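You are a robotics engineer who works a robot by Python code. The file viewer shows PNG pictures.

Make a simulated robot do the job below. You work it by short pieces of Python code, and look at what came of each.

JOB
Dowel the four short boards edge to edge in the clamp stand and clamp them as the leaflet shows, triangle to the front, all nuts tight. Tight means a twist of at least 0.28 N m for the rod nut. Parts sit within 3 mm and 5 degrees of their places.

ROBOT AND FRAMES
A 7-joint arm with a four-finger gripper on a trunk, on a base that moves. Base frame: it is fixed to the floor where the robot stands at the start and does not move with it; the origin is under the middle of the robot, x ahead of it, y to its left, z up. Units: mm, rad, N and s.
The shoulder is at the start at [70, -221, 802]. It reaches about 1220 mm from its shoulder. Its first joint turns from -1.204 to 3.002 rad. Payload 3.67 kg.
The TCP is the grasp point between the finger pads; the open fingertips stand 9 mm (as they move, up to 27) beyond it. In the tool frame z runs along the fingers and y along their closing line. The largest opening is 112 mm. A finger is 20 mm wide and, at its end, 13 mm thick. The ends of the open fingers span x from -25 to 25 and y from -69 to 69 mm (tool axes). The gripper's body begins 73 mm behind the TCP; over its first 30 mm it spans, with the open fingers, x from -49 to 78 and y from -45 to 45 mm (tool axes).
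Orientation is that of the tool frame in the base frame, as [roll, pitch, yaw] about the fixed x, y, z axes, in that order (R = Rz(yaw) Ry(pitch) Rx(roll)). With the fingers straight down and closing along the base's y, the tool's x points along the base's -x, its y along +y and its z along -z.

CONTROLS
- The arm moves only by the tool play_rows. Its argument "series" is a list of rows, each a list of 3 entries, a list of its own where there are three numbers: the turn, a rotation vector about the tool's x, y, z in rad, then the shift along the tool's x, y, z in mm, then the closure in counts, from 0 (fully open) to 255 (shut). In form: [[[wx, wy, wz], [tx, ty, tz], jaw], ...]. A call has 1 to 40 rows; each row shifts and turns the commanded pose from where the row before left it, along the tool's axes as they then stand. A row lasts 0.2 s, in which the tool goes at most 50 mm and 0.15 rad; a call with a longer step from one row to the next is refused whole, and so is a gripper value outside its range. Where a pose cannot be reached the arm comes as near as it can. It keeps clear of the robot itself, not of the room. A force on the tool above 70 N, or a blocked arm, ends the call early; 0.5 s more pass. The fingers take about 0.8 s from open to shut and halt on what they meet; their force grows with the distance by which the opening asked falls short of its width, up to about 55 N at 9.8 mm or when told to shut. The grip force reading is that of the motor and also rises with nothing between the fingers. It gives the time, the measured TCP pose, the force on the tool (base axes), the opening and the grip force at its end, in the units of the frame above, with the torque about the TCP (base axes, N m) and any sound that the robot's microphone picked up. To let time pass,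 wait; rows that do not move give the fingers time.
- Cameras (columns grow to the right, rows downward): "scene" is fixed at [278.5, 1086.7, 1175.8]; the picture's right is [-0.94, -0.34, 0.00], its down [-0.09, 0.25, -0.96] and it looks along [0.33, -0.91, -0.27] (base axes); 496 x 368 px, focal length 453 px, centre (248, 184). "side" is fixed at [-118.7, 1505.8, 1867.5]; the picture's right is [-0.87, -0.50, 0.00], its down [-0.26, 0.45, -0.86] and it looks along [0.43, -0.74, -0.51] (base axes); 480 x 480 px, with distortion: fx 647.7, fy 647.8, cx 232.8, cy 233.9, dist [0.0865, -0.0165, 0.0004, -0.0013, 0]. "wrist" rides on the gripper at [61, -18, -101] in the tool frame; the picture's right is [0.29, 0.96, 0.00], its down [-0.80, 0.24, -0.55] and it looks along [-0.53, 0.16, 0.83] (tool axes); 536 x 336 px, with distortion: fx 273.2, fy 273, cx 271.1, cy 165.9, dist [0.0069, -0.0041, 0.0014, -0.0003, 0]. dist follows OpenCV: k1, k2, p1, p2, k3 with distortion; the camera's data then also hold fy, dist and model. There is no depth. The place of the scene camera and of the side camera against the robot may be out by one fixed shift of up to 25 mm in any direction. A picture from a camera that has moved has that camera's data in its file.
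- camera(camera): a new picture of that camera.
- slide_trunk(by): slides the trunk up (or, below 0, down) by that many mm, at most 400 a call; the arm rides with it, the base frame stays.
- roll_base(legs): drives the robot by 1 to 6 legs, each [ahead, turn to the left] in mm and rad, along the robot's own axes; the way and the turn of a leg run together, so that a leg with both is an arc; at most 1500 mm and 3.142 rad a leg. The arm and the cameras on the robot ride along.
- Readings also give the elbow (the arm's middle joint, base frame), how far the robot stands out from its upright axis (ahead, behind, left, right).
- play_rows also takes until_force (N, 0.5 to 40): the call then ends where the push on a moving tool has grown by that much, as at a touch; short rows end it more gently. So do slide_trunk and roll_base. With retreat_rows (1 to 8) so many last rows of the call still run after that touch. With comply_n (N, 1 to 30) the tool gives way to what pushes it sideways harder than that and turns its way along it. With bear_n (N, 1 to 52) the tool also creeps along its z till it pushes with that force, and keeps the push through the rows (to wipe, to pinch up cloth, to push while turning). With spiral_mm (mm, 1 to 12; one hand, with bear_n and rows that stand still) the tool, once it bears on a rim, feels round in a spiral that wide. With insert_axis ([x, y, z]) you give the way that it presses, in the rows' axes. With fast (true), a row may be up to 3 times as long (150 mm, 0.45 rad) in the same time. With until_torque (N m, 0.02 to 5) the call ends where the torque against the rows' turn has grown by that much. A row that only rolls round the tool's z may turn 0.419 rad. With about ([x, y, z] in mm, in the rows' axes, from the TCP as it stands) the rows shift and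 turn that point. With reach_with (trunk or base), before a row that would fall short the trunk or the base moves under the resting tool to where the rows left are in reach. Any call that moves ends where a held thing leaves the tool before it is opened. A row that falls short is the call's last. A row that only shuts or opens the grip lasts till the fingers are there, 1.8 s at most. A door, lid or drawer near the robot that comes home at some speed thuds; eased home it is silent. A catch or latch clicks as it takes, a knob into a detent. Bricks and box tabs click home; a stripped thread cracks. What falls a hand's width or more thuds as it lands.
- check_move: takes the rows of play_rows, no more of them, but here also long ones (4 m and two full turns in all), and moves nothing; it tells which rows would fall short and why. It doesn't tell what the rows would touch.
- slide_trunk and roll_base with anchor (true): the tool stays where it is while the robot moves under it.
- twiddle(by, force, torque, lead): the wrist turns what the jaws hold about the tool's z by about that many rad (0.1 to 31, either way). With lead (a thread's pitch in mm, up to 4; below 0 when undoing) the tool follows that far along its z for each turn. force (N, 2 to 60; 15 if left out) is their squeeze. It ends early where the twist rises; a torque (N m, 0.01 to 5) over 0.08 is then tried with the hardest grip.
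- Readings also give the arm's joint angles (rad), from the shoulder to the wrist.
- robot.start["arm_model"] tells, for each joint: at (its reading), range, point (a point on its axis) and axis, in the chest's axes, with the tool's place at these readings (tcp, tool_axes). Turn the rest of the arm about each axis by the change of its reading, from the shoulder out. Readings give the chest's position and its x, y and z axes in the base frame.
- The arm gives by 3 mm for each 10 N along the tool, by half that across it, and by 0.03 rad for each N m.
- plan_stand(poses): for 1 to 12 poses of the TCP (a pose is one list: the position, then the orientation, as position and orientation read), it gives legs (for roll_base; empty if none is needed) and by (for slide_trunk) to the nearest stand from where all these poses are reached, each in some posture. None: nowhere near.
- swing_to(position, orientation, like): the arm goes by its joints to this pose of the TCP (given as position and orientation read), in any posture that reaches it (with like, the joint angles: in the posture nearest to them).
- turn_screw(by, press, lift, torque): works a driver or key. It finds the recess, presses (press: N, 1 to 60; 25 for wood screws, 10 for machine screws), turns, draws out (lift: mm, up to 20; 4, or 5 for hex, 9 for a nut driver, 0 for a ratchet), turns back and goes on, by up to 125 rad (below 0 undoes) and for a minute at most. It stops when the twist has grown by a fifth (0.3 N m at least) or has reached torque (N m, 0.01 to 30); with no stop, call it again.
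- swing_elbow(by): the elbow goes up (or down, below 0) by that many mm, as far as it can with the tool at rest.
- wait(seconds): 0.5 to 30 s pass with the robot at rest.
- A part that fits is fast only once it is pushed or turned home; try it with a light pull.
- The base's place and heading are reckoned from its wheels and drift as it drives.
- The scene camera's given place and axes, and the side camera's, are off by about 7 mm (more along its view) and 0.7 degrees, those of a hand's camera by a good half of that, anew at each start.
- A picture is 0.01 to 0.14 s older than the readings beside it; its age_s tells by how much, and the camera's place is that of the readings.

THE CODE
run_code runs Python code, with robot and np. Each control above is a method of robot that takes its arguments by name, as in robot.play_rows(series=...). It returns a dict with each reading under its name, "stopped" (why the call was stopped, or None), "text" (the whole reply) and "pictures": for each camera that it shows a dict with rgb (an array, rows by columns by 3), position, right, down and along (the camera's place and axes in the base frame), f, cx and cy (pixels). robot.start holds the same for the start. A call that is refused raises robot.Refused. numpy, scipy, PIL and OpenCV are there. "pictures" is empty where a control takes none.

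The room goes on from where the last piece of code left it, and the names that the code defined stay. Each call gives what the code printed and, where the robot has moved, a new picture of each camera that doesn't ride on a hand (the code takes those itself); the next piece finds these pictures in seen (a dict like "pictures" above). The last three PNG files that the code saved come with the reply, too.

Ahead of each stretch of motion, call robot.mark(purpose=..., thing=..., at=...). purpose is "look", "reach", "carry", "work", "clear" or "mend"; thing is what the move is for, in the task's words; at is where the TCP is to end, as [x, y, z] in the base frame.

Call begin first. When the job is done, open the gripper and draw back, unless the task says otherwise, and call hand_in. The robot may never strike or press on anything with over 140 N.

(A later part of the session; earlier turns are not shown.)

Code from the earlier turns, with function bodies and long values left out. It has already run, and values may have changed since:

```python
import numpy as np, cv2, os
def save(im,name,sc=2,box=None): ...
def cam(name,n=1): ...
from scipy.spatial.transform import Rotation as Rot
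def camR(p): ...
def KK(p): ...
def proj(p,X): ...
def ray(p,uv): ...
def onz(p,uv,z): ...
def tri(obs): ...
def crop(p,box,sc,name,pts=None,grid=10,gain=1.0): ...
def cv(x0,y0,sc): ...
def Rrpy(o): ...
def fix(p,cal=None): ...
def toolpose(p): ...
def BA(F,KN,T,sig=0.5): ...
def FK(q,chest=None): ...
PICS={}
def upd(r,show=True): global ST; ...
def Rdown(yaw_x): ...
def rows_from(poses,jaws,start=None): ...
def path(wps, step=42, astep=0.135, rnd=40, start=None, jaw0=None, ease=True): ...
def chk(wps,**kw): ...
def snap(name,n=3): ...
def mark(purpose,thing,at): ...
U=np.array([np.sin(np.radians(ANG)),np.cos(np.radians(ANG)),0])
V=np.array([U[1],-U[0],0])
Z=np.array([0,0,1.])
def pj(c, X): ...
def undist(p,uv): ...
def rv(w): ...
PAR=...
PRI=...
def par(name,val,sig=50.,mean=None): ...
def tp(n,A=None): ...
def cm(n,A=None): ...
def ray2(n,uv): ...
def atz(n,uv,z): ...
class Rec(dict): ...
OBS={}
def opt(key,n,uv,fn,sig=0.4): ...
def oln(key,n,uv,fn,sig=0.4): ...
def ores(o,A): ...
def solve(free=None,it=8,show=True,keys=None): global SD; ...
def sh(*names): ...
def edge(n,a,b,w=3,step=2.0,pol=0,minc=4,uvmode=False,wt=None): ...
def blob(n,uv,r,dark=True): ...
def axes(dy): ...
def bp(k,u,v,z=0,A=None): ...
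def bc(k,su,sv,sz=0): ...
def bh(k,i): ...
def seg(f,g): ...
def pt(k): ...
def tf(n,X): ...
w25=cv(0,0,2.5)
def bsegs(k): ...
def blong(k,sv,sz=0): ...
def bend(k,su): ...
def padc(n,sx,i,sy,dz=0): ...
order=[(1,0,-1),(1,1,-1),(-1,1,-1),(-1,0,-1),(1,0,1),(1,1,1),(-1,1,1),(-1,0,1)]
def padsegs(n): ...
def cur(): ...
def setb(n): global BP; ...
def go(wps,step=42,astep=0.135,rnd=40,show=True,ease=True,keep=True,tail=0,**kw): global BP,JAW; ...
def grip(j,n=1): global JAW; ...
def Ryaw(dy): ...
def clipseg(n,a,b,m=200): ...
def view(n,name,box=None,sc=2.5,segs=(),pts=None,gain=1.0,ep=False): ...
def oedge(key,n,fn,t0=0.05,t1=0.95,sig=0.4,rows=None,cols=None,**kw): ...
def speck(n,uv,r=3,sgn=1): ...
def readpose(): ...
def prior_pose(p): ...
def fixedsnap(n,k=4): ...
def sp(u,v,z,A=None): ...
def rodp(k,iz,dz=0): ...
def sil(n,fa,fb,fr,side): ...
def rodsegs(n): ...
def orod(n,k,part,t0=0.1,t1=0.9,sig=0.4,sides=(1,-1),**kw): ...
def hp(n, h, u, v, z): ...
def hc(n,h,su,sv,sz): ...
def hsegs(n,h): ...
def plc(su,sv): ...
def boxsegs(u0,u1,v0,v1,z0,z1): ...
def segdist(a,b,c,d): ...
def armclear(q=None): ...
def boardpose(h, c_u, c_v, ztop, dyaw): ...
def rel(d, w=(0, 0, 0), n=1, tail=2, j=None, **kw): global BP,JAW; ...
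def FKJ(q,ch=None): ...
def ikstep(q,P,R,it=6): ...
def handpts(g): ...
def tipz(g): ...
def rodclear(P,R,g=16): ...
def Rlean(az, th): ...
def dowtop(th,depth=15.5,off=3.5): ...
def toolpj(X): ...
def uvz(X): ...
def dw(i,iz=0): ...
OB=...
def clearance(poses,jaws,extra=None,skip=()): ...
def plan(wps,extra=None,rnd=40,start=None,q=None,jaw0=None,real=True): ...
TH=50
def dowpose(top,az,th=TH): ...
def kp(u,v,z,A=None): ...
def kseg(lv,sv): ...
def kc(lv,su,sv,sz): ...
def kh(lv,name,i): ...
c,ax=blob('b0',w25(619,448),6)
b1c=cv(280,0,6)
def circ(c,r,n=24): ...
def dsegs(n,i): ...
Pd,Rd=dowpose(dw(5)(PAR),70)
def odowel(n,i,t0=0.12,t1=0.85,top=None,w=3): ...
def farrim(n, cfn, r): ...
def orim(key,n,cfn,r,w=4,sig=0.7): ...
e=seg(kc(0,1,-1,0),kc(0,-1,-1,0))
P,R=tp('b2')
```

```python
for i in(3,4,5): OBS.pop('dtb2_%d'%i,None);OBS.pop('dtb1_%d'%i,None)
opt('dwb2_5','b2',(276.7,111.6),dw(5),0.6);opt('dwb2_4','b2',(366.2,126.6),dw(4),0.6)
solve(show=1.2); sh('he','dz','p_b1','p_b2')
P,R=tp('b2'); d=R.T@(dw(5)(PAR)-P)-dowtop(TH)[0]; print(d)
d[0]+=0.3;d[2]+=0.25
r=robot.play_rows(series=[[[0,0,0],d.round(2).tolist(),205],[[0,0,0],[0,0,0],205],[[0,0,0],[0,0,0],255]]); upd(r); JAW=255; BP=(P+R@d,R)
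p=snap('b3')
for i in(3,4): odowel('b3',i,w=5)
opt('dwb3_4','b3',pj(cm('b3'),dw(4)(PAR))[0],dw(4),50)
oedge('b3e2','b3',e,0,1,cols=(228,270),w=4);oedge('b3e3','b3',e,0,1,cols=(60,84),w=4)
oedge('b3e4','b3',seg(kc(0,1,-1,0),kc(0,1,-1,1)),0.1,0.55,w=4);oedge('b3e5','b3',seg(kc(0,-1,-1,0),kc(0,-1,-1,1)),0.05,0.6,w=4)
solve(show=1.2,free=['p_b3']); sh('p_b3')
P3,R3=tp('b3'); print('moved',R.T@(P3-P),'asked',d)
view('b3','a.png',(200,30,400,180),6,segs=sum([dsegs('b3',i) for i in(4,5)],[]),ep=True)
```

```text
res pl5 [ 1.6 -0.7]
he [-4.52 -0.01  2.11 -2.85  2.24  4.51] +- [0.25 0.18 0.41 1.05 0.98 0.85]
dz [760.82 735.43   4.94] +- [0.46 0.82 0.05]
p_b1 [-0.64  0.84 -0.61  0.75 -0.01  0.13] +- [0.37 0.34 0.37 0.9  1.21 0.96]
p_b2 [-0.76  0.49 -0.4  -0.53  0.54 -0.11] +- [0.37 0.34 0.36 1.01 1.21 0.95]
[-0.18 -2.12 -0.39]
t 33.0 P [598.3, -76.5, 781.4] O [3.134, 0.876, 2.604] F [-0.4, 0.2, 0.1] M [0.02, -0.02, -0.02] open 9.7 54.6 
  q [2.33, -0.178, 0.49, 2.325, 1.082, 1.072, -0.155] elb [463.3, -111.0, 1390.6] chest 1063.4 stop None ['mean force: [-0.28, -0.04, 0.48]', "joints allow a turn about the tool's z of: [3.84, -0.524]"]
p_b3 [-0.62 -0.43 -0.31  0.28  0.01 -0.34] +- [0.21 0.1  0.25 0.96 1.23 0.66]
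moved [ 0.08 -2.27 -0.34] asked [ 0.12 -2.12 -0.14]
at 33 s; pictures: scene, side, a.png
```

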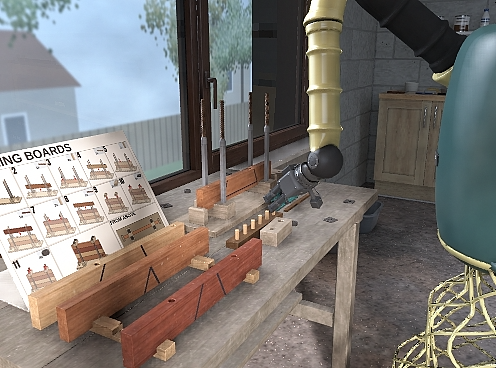

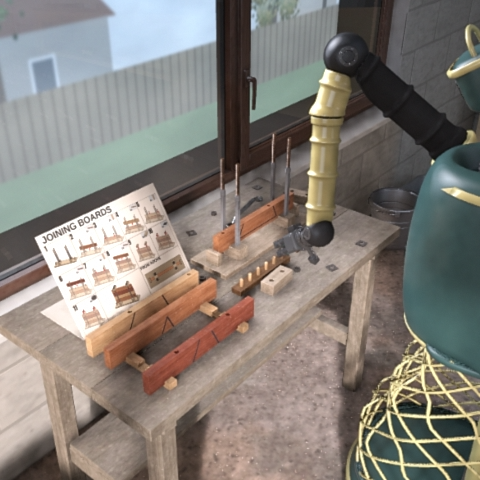

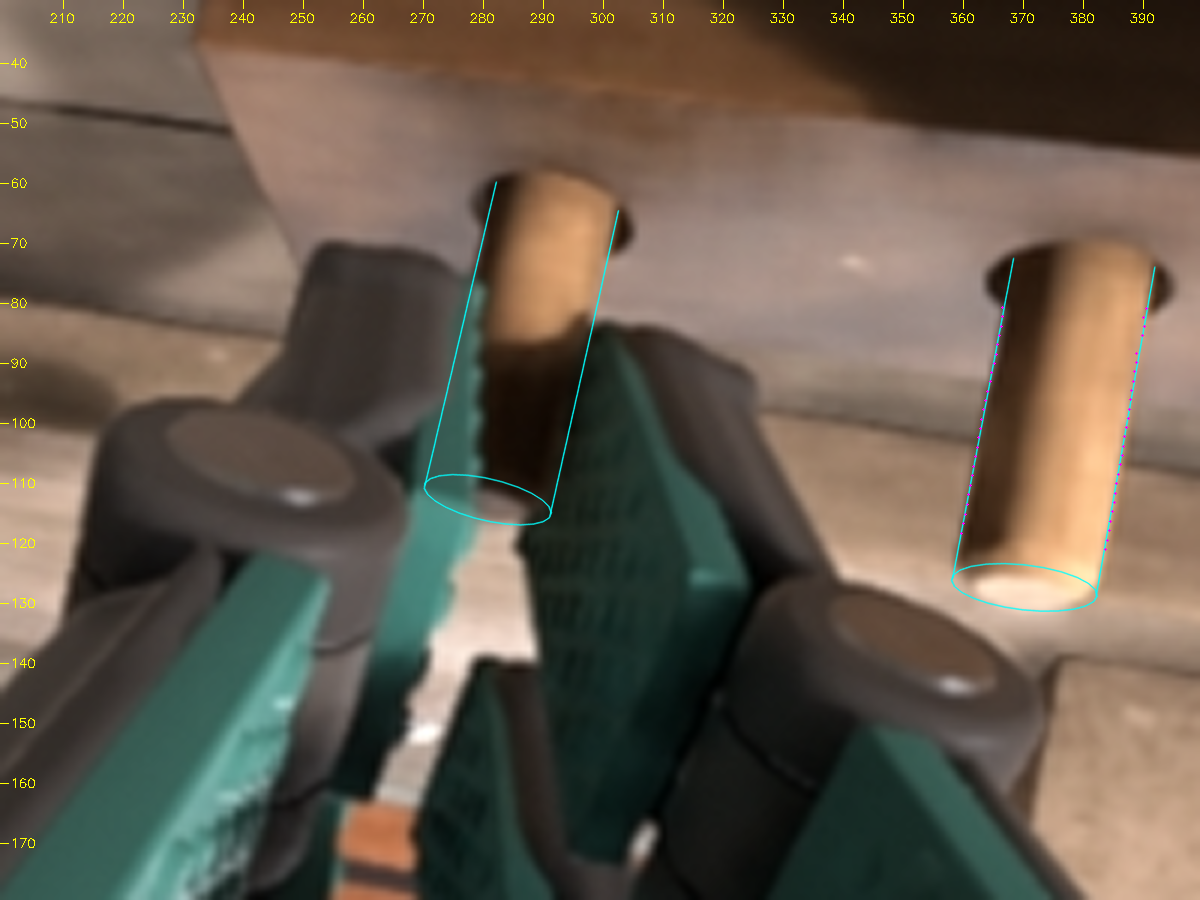

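```python
def sethold(n,i):
    global DH
    P,R=tp(n); t=R.T@(dw(i)(PAR)-P); dn=R.T@-Z; t[1]=0; dn[1]=0; DH=(t,dn/np.linalg.norm(dn)); print('held',DH)
def tippose(tip,az):
    t,dn=DH; R=Rlean(az,np.degrees(np.arctan2(dn[0],dn[2]))); return np.array(tip)-R@(t+40*dn),R
def dext(): t,dn=DH; return np.array([t+dn*k+o for k in(20,30,40) for o in([0,5,0],[0,-5,0],np.cross(dn,[0,5,0]),np.cross(dn,[0,-5,0]))])
sethold('b3',5); setb('b3'); P,R=cur()
H=kh(0,'org',0)(PAR); print(H)
wp=[(P+[0,0,55],R),tippose(sp(195,-75,850),45),tippose(H+[0,0,8],38)]
plan(wp,dext());
```

```text
held (array([10.63,  0.  , 19.66]), array([0.77, 0.  , 0.64]))
[767.7    5.59 826.85]
clear {'stack': (9.4, 19), 'caul1': (39.8, 0), 'leaf': (26.0, 19), 'table': (15.7, 0), 'LB': (9.9, 19), 'LF': (5.5, 17)} of 20
arm 171 joint margin 0.16 [ 2.31 -0.22  0.58  1.67  1.87  1.28 -0.67]
every row is in reach
at 33 s; pictures: scene, side
```

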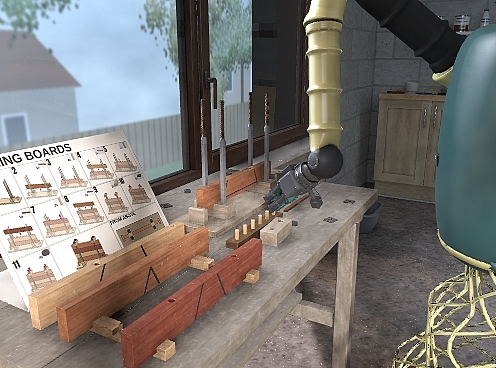

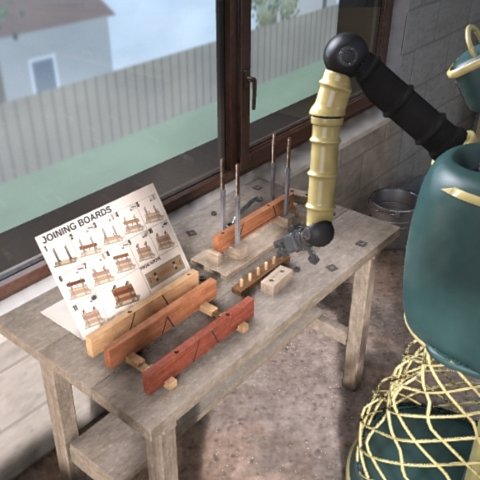

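```python
def tri2(obs):
    A=np.zeros((3,3));b=np.zeros(3)
    for n,uv in obs:
        C,v=ray2(n,uv); M=np.eye(3)-np.outer(v[0],v[0]); A+=M;b+=M@C
    return np.linalg.solve(A,b)
print('leaf top right',uvz(tri2([('S0',(122.3,129.8)),('D0',(153,182.6))])),'bottom right',uvz(atz('a1',w25(670,595),721)))
wp=[(P+[0,0,55],R),tippose(sp(228,-75,850),42),tippose(H+18*U-12*V+[0,0,14],38),tippose(H+[0,0,9],38)]
plan(wp,dext(),rnd=40,real=False);
```

```text
leaf top right [275.87 182.35 982.67] bottom right [276.07  42.56 721.  ]
clear {'stack': (10.4, 22), 'caul1': (39.6, 0), 'leaf': (25.0, 21), 'table': (15.6, 0), 'LB': (9.9, 22), 'LF': (13.4, 22)} of 23
arm 171 joint margin 0.13 [ 2.31 -0.21  0.58  1.67  1.87  1.29 -0.67]
at 33 s; pictures: none, as the robot has not moved
```

```python
OB['leaf']=(275,760,40,200,720,990)
mark('carry','dowel',tippose(H-[0,0,20],38)[0])
go(wp,step=35,tail=1)
p=snap('b4'); fixedsnap('b4')
def hd(n,k,h='dh'): return tf(n,lambda A:A[h][:3]+k*np.array([np.sin(A[h][3]*1e-3),A[h][4]*1e-3,np.cos(A[h][3]*1e-3)]))
def newdh(h): par(h,[*DH[0],1e3*np.arctan2(DH[1][0],DH[1][2]),0],[.35,.25,.35,12,8])
newdh('dh1')
def hdsegs(n,h): return [sil(n,hd(n,18,h),hd(n,38.8,h),lambda A:A['dz'][2],sd)(PAR) for sd in(1,-1)]+circ(hd(n,40,h)(PAR),3.8)
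view('b4','a.png',segs=hdsegs('b4','dh1')+rodsegs('b4')+circ(H,5))
view('b4','b.png',(220,0,380,110),8,segs=hdsegs('b4','dh1')+circ(H,5)+[kseg(0,1)(PAR),kseg(0,-1)(PAR)])
crop(PICS['b4'],(220,0,380,110),8,'c.png')
```

```text
t 35.9 P [764.8, 15.0, 896.4] O [-3.135, 0.874, 2.062] F [-0.5, 0.1, 0.0] M [-0.02, 0.0, 0.0] open 9.7 54.5 
  q [2.25, -0.129, 0.674, 1.669, 1.772, 1.393, -0.649] elb [487.0, -131.9, 1364.1] chest 1063.3 stop None ["joints allow a turn about the tool's z of: [2.443, -2.269]"]
  err [ 0.42  1.86 -0.06] [0.92 4.88 4.03] rows 13
at 36 s; pictures: scene, side, a.png, b.png, c.png
```

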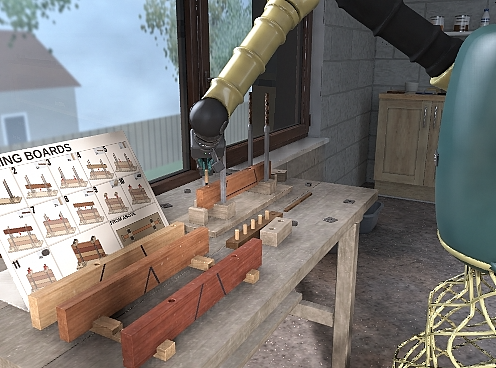

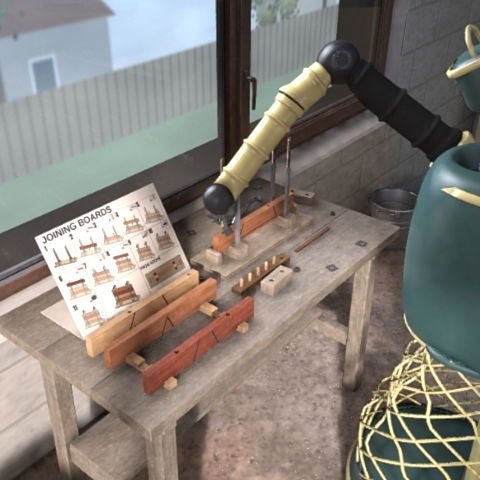

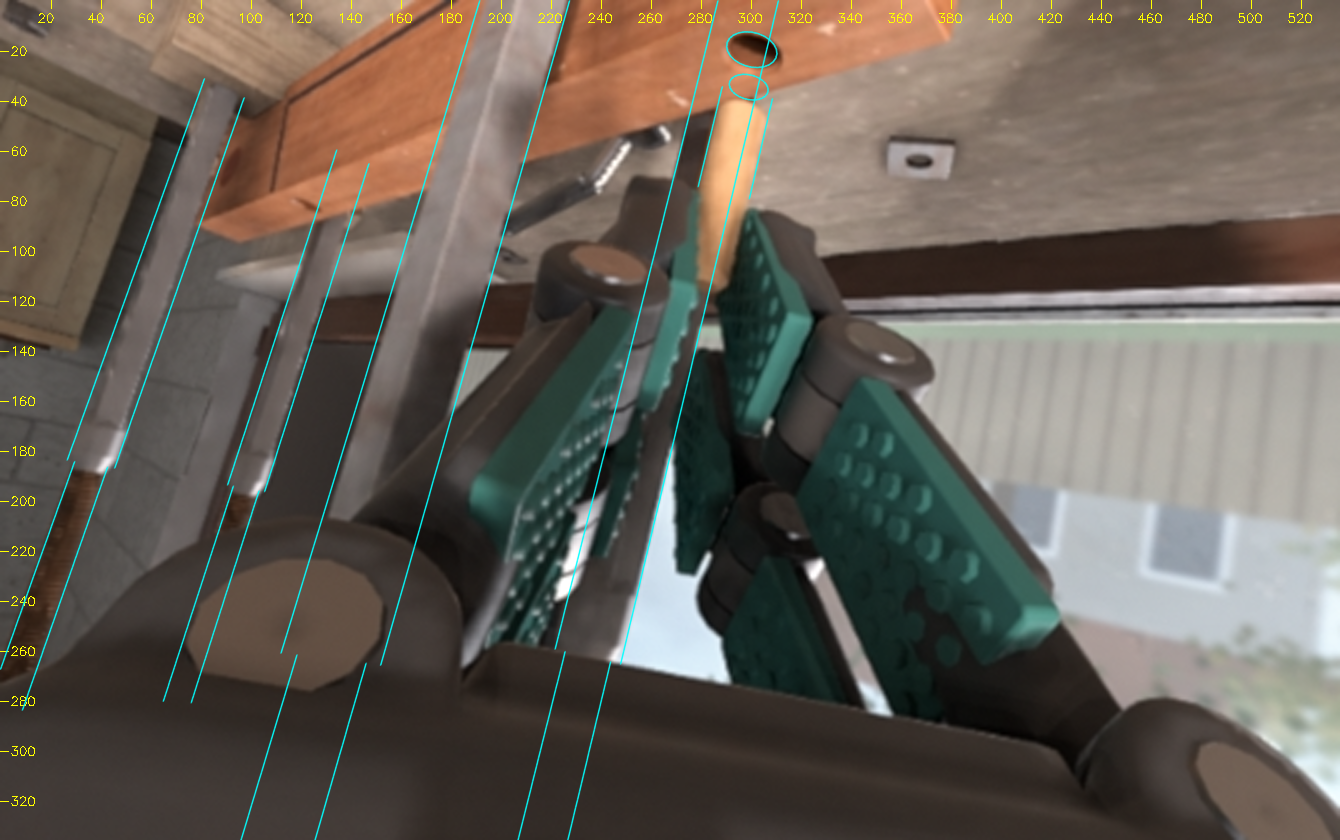

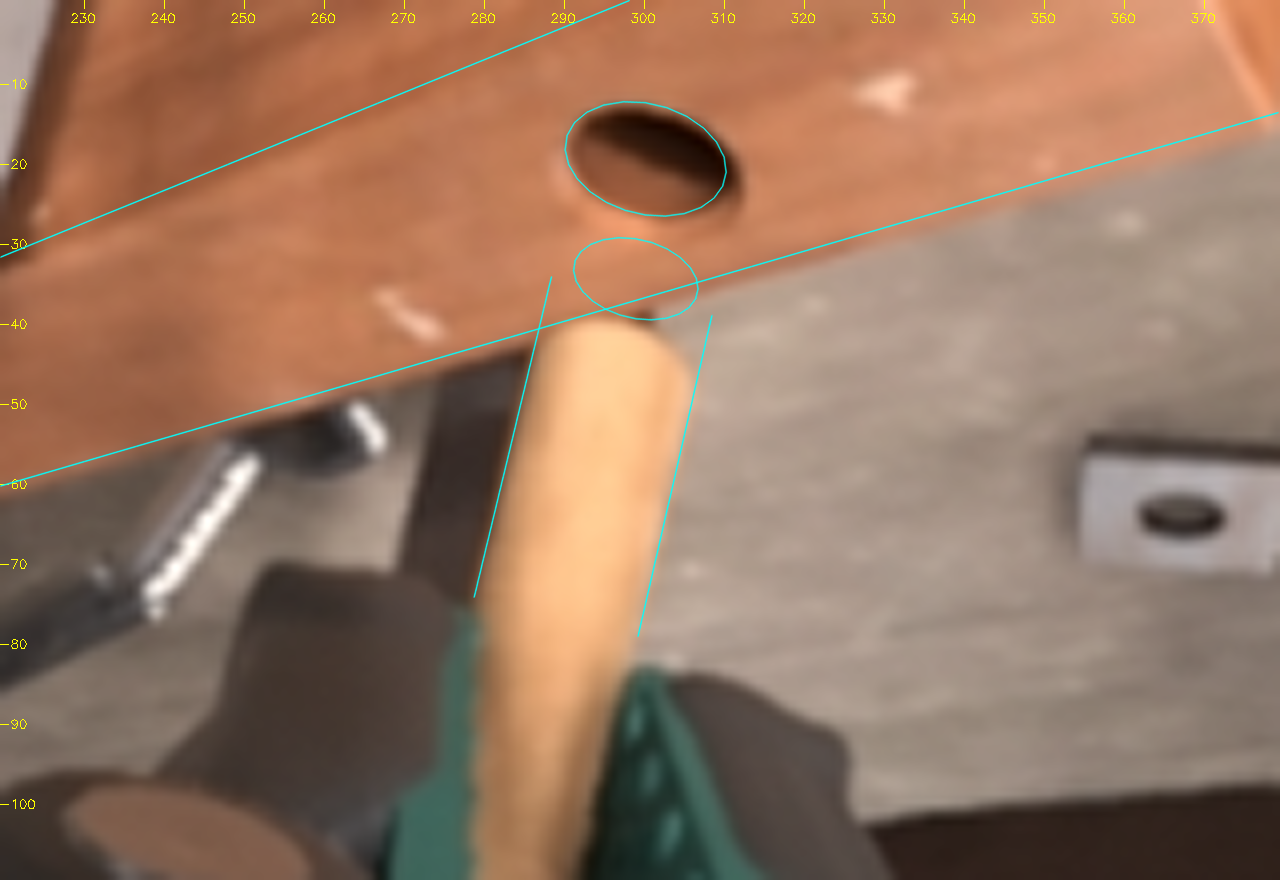

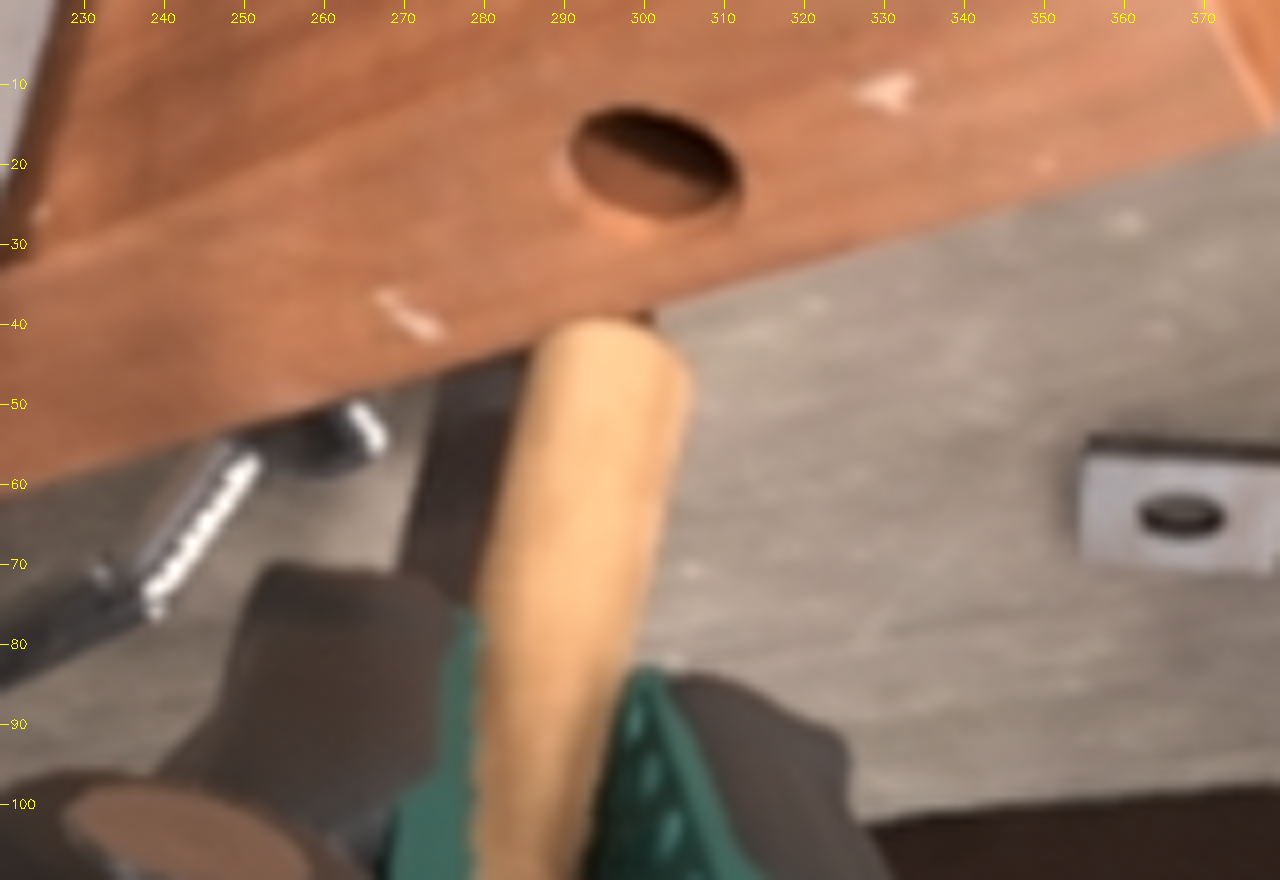

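```python
Sb=cam('scene',8); Sb['name']='scene'; PICS['Sb4']=Sb
view('Sb4','a.png',(185,150,235,205),20,segs=hdsegs('b4','dh1')[:2]+circ(H,5))
crop(Sb,(185,150,235,205),20,'b.png')
print(pj(cm('b4'),np.array([hd('b4',k,'dh1')(PAR)-5*(lambda d:d/np.linalg.norm(d))((H-cm('b4')[0])*[1,1,0]) for k in(30,32,34,36,38)])))
```

```text
[[295.96  47.69]
 [296.9   43.72]
 [297.83  39.76]
 [298.76  35.82]
 [299.68  31.89]]
at 36 s; pictures: a.png, b.png
```

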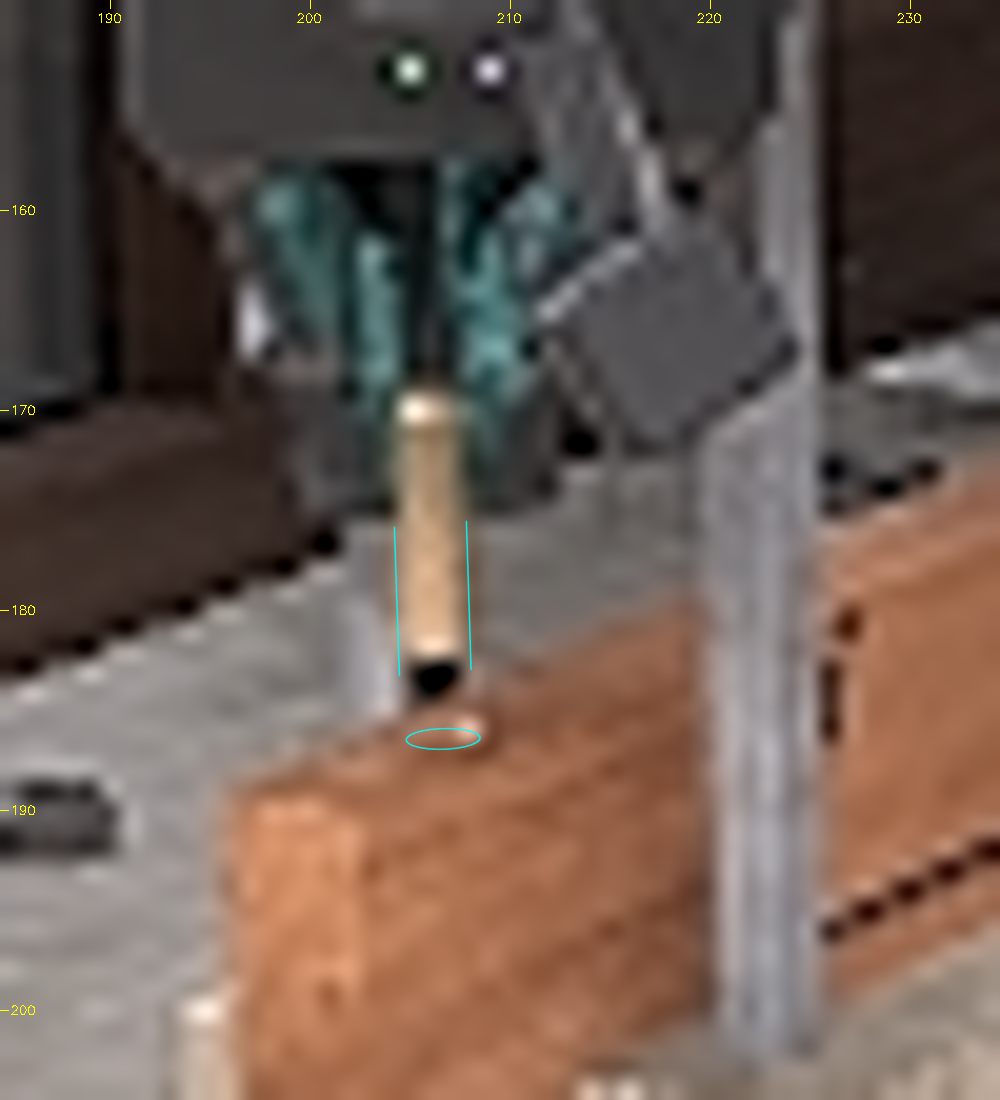

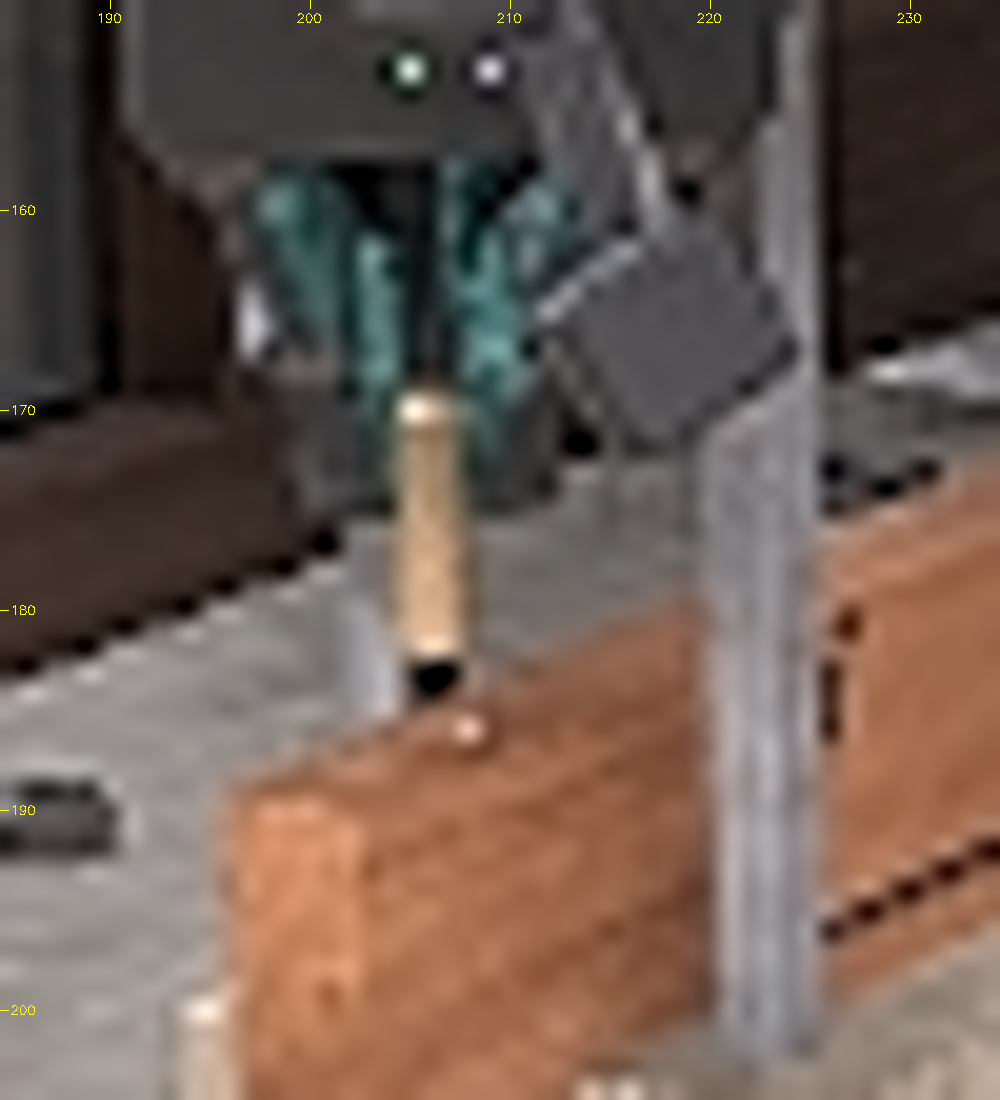

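```python
DL=35.
def tippose(tip,az):
    t,dn=DH; R=Rlean(az,np.degrees(np.arctan2(dn[0],dn[2]))); return np.array(tip)-R@(t+DL*dn),R
def dext(): t,dn=DH; return np.array([t+dn*k+o for k in(20,28,35) for o in([0,5,0],[0,-5,0],np.cross(dn,[0,5,0]),np.cross(dn,[0,-5,0]))])
def hdsegs(n,h): return [sil(n,hd(n,18,h),hd(n,34,h),lambda A:A['dz'][2],sd)(PAR) for sd in(1,-1)]+circ(hd(n,34,h)(PAR),5)
opt('h0b4','b4',(301.4,20.1),kh(0,'org',0),0.4)
oedge('b4e1','b4',seg(kc(0,1,1,0),kc(0,-1,1,0)),0,1,cols=(312,372),w=3);oedge('b4e2','b4',seg(kc(0,1,1,0),kc(0,-1,1,0)),0,1,cols=(212,245),w=3);oedge('b4e3','b4',seg(kc(0,1,1,0),kc(0,-1,1,0)),0,1,cols=(100,122),w=3)
PAR['rr'][1]=7.2;PRI['rr']=(np.array([5,7.2]),np.array([1,.3]))
orod('b4','LF','s',0.3,0.62,w=4,sig=1.2); orod('b4','RF','s',0.4,0.9,w=3,sig=1); orod('b4','RF','t',0.1,0.7,w=3,sig=.7)
opt('wCb4','b4',(367.3,63.9),pt('wC'),0.7)
for sd in(1,-1): oedge('hdb4%d'%sd,'b4',sil('b4',hd('b4',18,'dh1'),hd('b4',32,'dh1'),lambda A:A['dz'][2],sd),0.15,0.95,w=3,step=1,sig=0.6)
solve(show=1.2); sh('he','st','sb','h_org','p_b4','dh1','rr')
def aim(n,h,Hf):
    tip=hd(n,DL,h)(PAR); ax=tip-hd(n,DL-1,h)(PAR); Hh=Hf(PAR); print('tip-hole',tip-Hh,'axis',ax*1e3); return tip,ax,Hh
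tip,ax,H=aim('b4','dh1',kh(0,'org',0))
view('b4','b.png',(220,0,380,110),8,segs=hdsegs('b4','dh1')+circ(H,5.2)+[kseg(0,1)(PAR),kseg(0,-1)(PAR)],ep=True)
setb('b4'); P,R=cur(); d=H-tip
mark('work','dowel',P+d-[0,0,17.5])
go([(P+d+[0,0,5],R),(P+d+[0,0,-24],R)],step=3,rnd=0,ease=False,until_force=10)
print('depth',P[2]+d[2]-cur()[0][2])
p=snap('b5'); view('b5','a.png',(220,0,380,130),8,segs=hdsegs('b5','dh1')+circ(H,5.2)+[kseg(0,1)(PAR),kseg(0,-1)(PAR)])
```

```text
res rodb4RFs1 (np.float64(-2.33), np.float64(0.3))
  res rodb4RFs-1 (np.float64(1.36), np.float64(0.19))
he [-4.48 -0.08  1.84 -3.25  1.89  4.68] +- [0.24 0.17 0.39 0.95 0.92 0.76]
st [ 738.56 -156.57   -0.35] +- [0.33 0.43 1.65]
sb [ -0.06  -0.04   1.34 827.07  -5.61] +- [0.42 0.24 1.84 0.38 7.57]
h_org [165.61 -69.1 ] +- [0.46 0.39]
p_b4 [ 0.05 -0.01 -0.39  0.13  0.98  0.97] +- [0.34 0.48 0.39 1.1  1.19 1.02]
dh1 [ 10.61   0.01  19.69 874.91   0.06] +- [ 0.35  0.18  0.35 11.84  6.49]
rr [5.42 7.52] +- [0.11 0.11]
tip-hole [-0.16  0.87 13.01] axis [  -5.97    0.56 -999.98]
t 39.2 P [764.5, 13.5, 865.6] O [-3.137, 0.875, 2.064] F [0.6, -0.2, 1.0] M [0.0, 0.0, -0.01] open 9.7 55.3 
  q [2.21, -0.143, 0.656, 1.665, 1.747, 1.377, -0.614] elb [498.7, -122.6, 1344.0] chest 1063.3 stop stopped in row 13: the force on the tool changed by as much as was asked; the commanded pose now lies on the row's line, as far along as the tool got ["joints allow a turn about the tool's z of: [2.618, -2.269]", "stopped in row 13: the force on the tool changed by as much as was asked; the commanded pose now lies on the row's line, as far along as the tool got"]
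  err [-0.05  0.04  7.27] [-2.09 -4.25  1.59] rows 13
depth 16.73166836787709
at 39 s; pictures: scene, side, b.png, a.png
```

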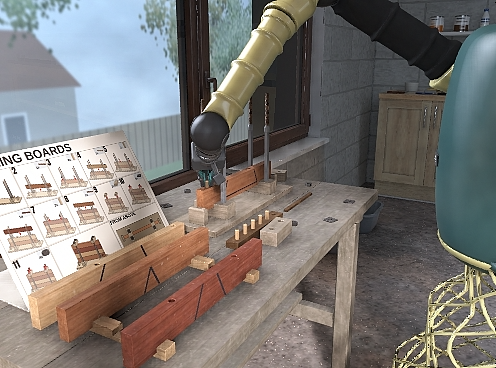

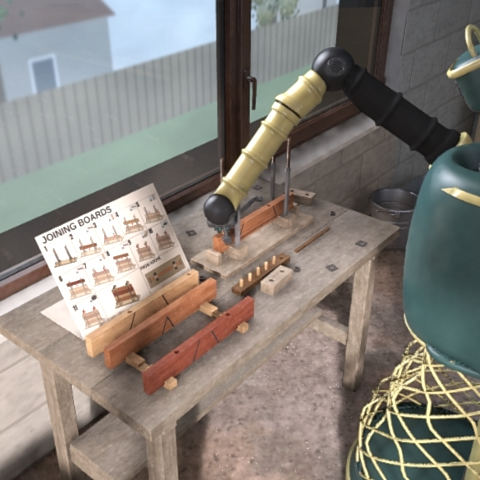

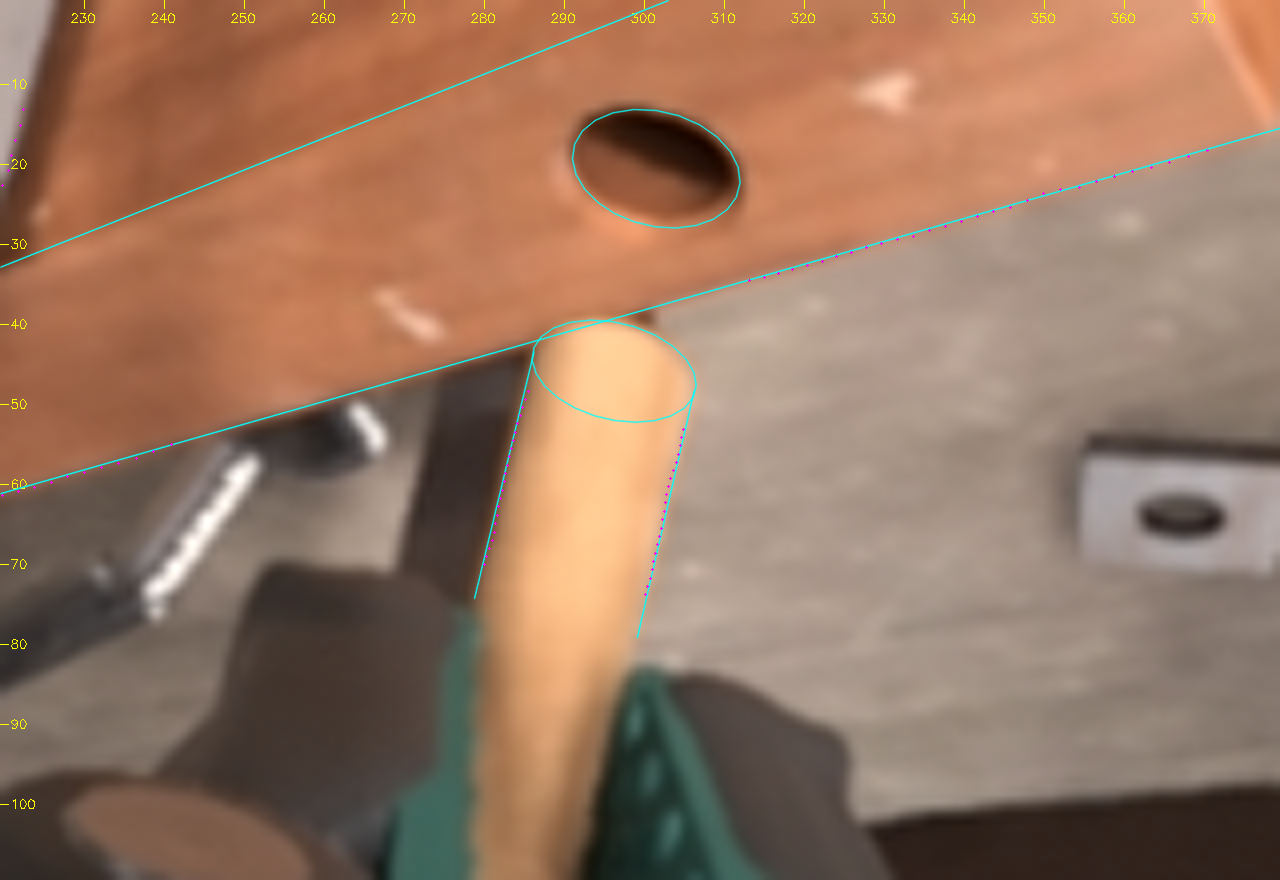

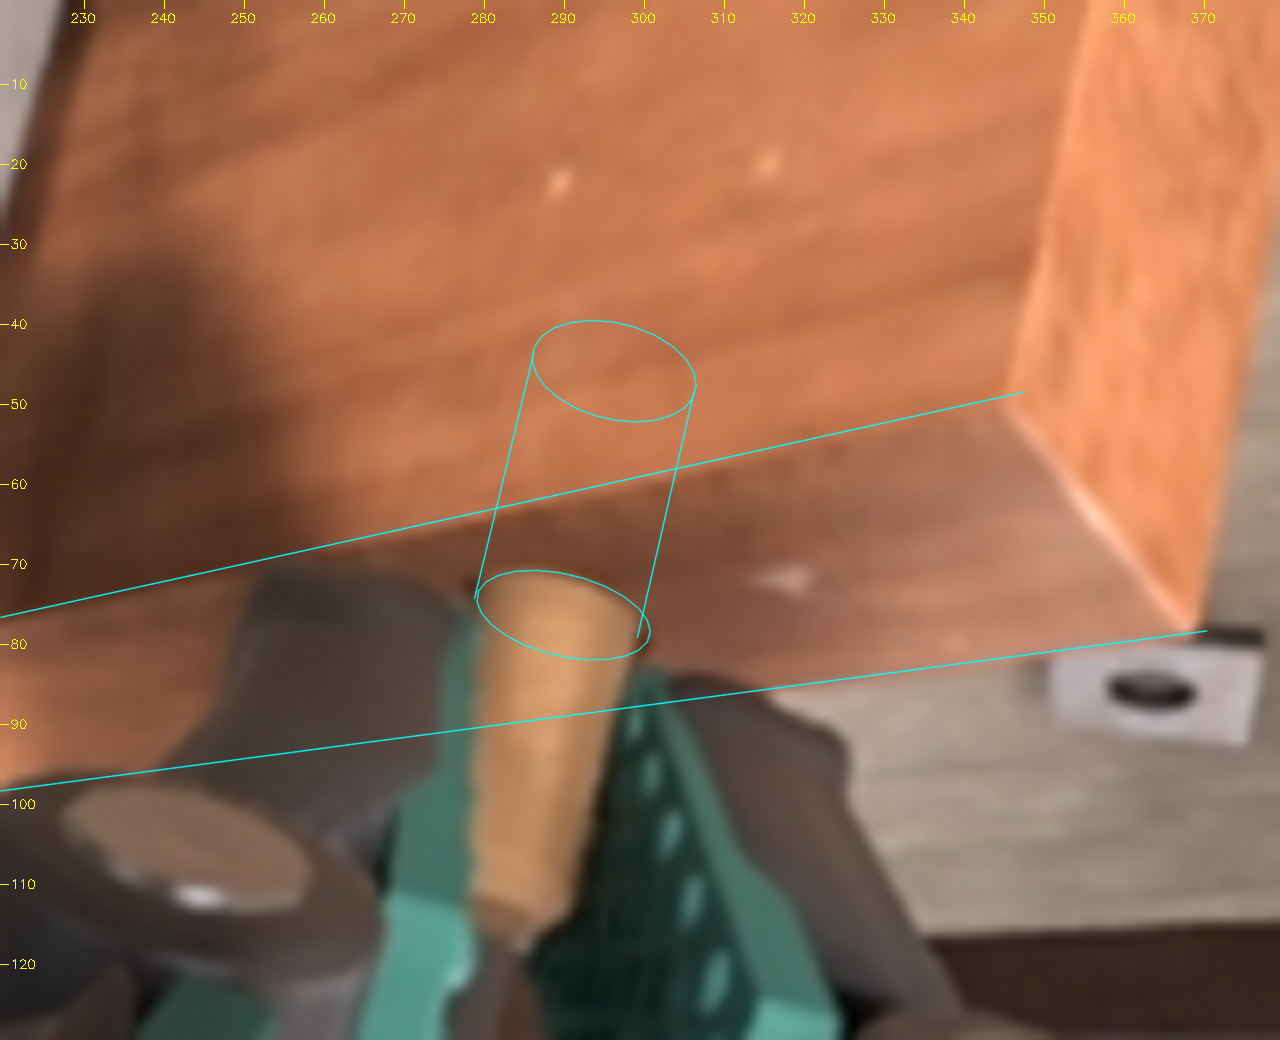

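```python
z0=cur()[0][2]
rel([0,0,-6],n=2,tail=2)
p=snap('b6'); view('b6','a.png',(220,0,380,130),8,segs=circ(H,5.2)+[kseg(0,1)(PAR),kseg(0,-1)(PAR)])
print(cur()[0][2]-z0, [speck(n,(289.5,22))  for n in('b5','b6')],[speck(n,(315.5,20))  for n in('b5','b6')])
```

```text
t 40.0 P [764.1, 13.9, 865.4] O [-3.138, 0.883, 2.061] F [-0.4, -2.1, 17.0] M [-0.13, -0.04, -0.01] open 9.7 54.7 
  q [2.206, -0.148, 0.653, 1.663, 1.745, 1.381, -0.609] elb [498.0, -123.8, 1344.8] chest 1063.3 stop None ['mean force: [-0.23, -1.18, 16.98]', "joints allow a turn about the tool's z of: [2.618, -2.269]"]
-1.3211538269645189 [array([289.54,  22.37]), array([289.31,  22.87])] [array([315.59,  20.03]), array([315.33,  20.67])]
at 40 s; pictures: scene, side, a.png
```

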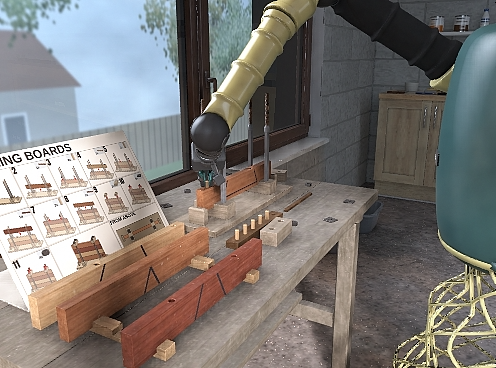

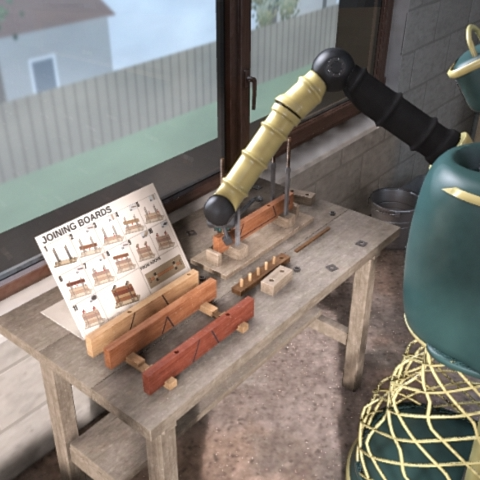

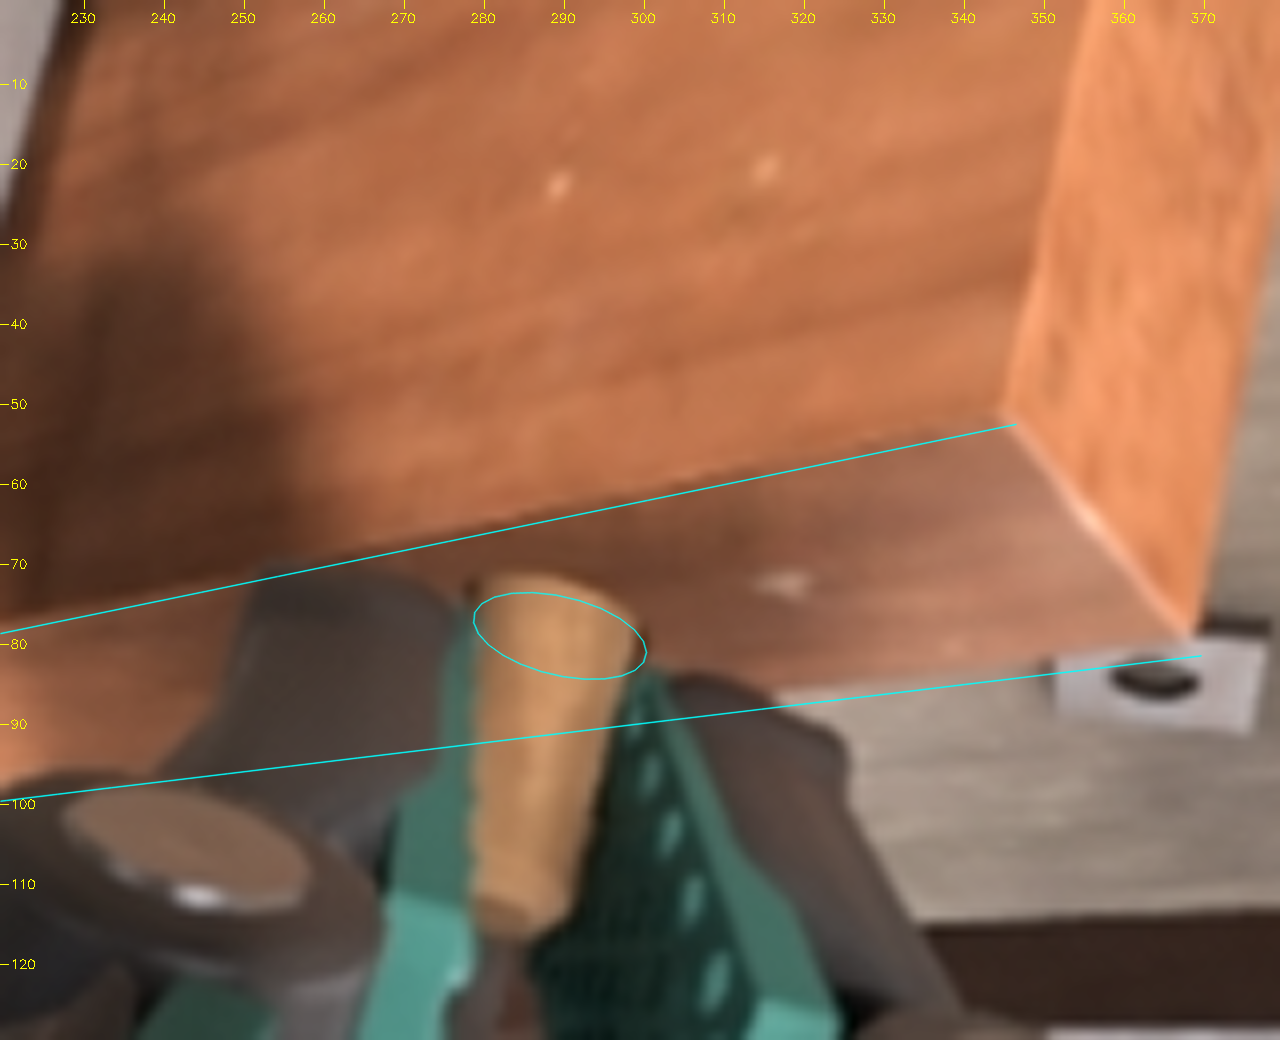

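```python
for k in('rodb4RFs1','rodb4RFs-1'): OBS.pop(k)
par('hol',[-160,-130],3)
def hole_(j): return lambda A:(sp(270,A['hol'][j],A['dz'][1],A),sp(28,A['hol'][j],A['dz'][1],A))
print(uvz(atz('b2',[w25(571,88),w25(1135,152),w25(620,195),w25(1340,265)],735.2)))
def lean(az): a=np.radians(az); return np.cos(a)*U-np.sin(a)*V
def release(back,j):
    # take the preload off, then open
    global JAW,BP
    P,R=cur(); rows=[]
    if back>0: rows.append([[0,0,0],(R.T@Z*back).round(2).tolist(),JAW])
    rows.append([[0,0,0],[0,0,0],j])
    return rows
def go2(pre,j,wps,step=42,astep=0.135,rnd=40,tail=1,**kw):
    global JAW,BP
    poses,jaws=path(wps,step,astep,rnd,jaw0=j)
    rows=pre+rows_from(poses,jaws); rows+=[[[0,0,0],[0,0,0],rows[-1][2]]]*tail
    assert len(rows)<=40,len(rows)
    r=robot.play_rows(series=rows,**kw); upd(r); JAW=rows[-1][2]
    P,R=readpose(); e=P-poses[-1][0]; er=Rot.from_matrix(R@poses[-1][1].T).as_rotvec()*1000
    BP=poses[-1] if (not r['stopped'] and np.linalg.norm(e)<2.5 and np.linalg.norm(er)<12) else (P,R)
    print('  err',e,er,'rows',len(rows)); return r
def leave(az,j,nxt,back=5.5,thing='dowel',dist=60):
    # let go of a dowel, rise off it and draw back along the lean
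    P,R=cur(); mark('clear',thing,P+[0,0,26]+dist*lean(az))
    return [(P+[0,0,22]+8*lean(az),R,j),(P+[0,0,28]+dist*lean(az),R,j)]
P,R=cur()
Pd,Rd=dowpose(dw(4)(PAR),70)
wl=leave(38,214,None)
wn=[(Pd+[0,0,60]+25*U,Rlean(64,50),200),(Pd+[0,0,25],Rd,195),(Pd,Rd,195)]
plan(wl+wn,jaw0=214,rnd=30,real=False);
```

```text
[[  24.26 -159.53  735.2 ]
 [ 114.71 -159.75  735.2 ]
 [  23.4  -120.23  735.2 ]
 [ 159.48 -133.68  735.2 ]]
clear {'stack': (16.3, 0), 'caul1': (18.2, 19), 'table': (25.8, 19), 'LB': (15.5, 0), 'LF': (14.4, 0)} of 20
arm 161 joint margin 0.21 [ 2.27 -0.13  0.59  2.26  1.15  1.17 -0.26]
at 40 s; pictures: none, as the robot has not moved
```

```python
oedge('holb2f','b2',hole_(0),0,1,cols=(240,450),w=3);oedge('holb2b','b2',hole_(1),0,1,cols=(392,450),w=4);oedge('holb3f','b3',hole_(0),0,1,cols=(245,450),w=3);oedge('holb1b','b1',hole_(1),0,1,cols=(412,470),w=4)
solve(show=1.3); sh('hol','dz')
wl=leave(38,214,None)
go2(release(5.5,214),214,wl,step=25,rnd=15,tail=0)
mark('reach','dowel',Pd)
go([(Pd+[0,0,60]+25*U,Rlean(64,50),200),(Pd+[0,0,25],Rd,195),(Pd,Rd,195)],step=35,rnd=30,tail=1)
p=snap('c1'); fixedsnap('c1')
view('c1','a.png',segs=sum([dsegs('c1',i) for i in(2,3,4)],[])+[hole_(0)(PAR),hole_(1)(PAR),kseg(0,-1)(PAR)])
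crop(PICS['Sc1'],(185,160,235,205),16,'b.png')
```

```text
res holb2b (np.float64(0.1), np.float64(1.85))
  res holb1b (np.float64(0.22), np.float64(1.84))
hol [-158.87 -128.02] +- [0.76 0.79]
dz [761.12 734.89   4.92] +- [0.41 0.58 0.04]
t 41.9 P [736.2, 65.8, 893.0] O [-3.141, 0.875, 2.057] F [-1.0, -0.2, 0.4] M [0.01, 0.0, -0.02] open 17.6 0.2 
  q [2.243, -0.192, 0.728, 1.653, 1.81, 1.436, -0.604] elb [481.9, -99.5, 1355.4] chest 1063.6 stop None ["joints allow a turn about the tool's z of: [1.571, -2.269]"]
  err [-0.14 -1.37  0.33] [ 8.82  1.49 -0.34] rows 6
t 44.3 P [603.7, -39.1, 782.2] O [3.136, 0.868, 2.609] F [0.4, 0.5, -0.7] M [0.04, 0.03, 0.0] open 26.2 0.1 
  q [2.267, -0.12, 0.597, 2.269, 1.145, 1.176, -0.262] elb [483.0, -138.9, 1367.8] chest 1063.6 stop None ["joints allow a turn about the tool's z of: [3.84, -0.873]"]
  err [-1.48 -0.93  0.12] [4.71 2.63 1.37] rows 10
at 44 s; pictures: scene, side, a.png, b.png
```

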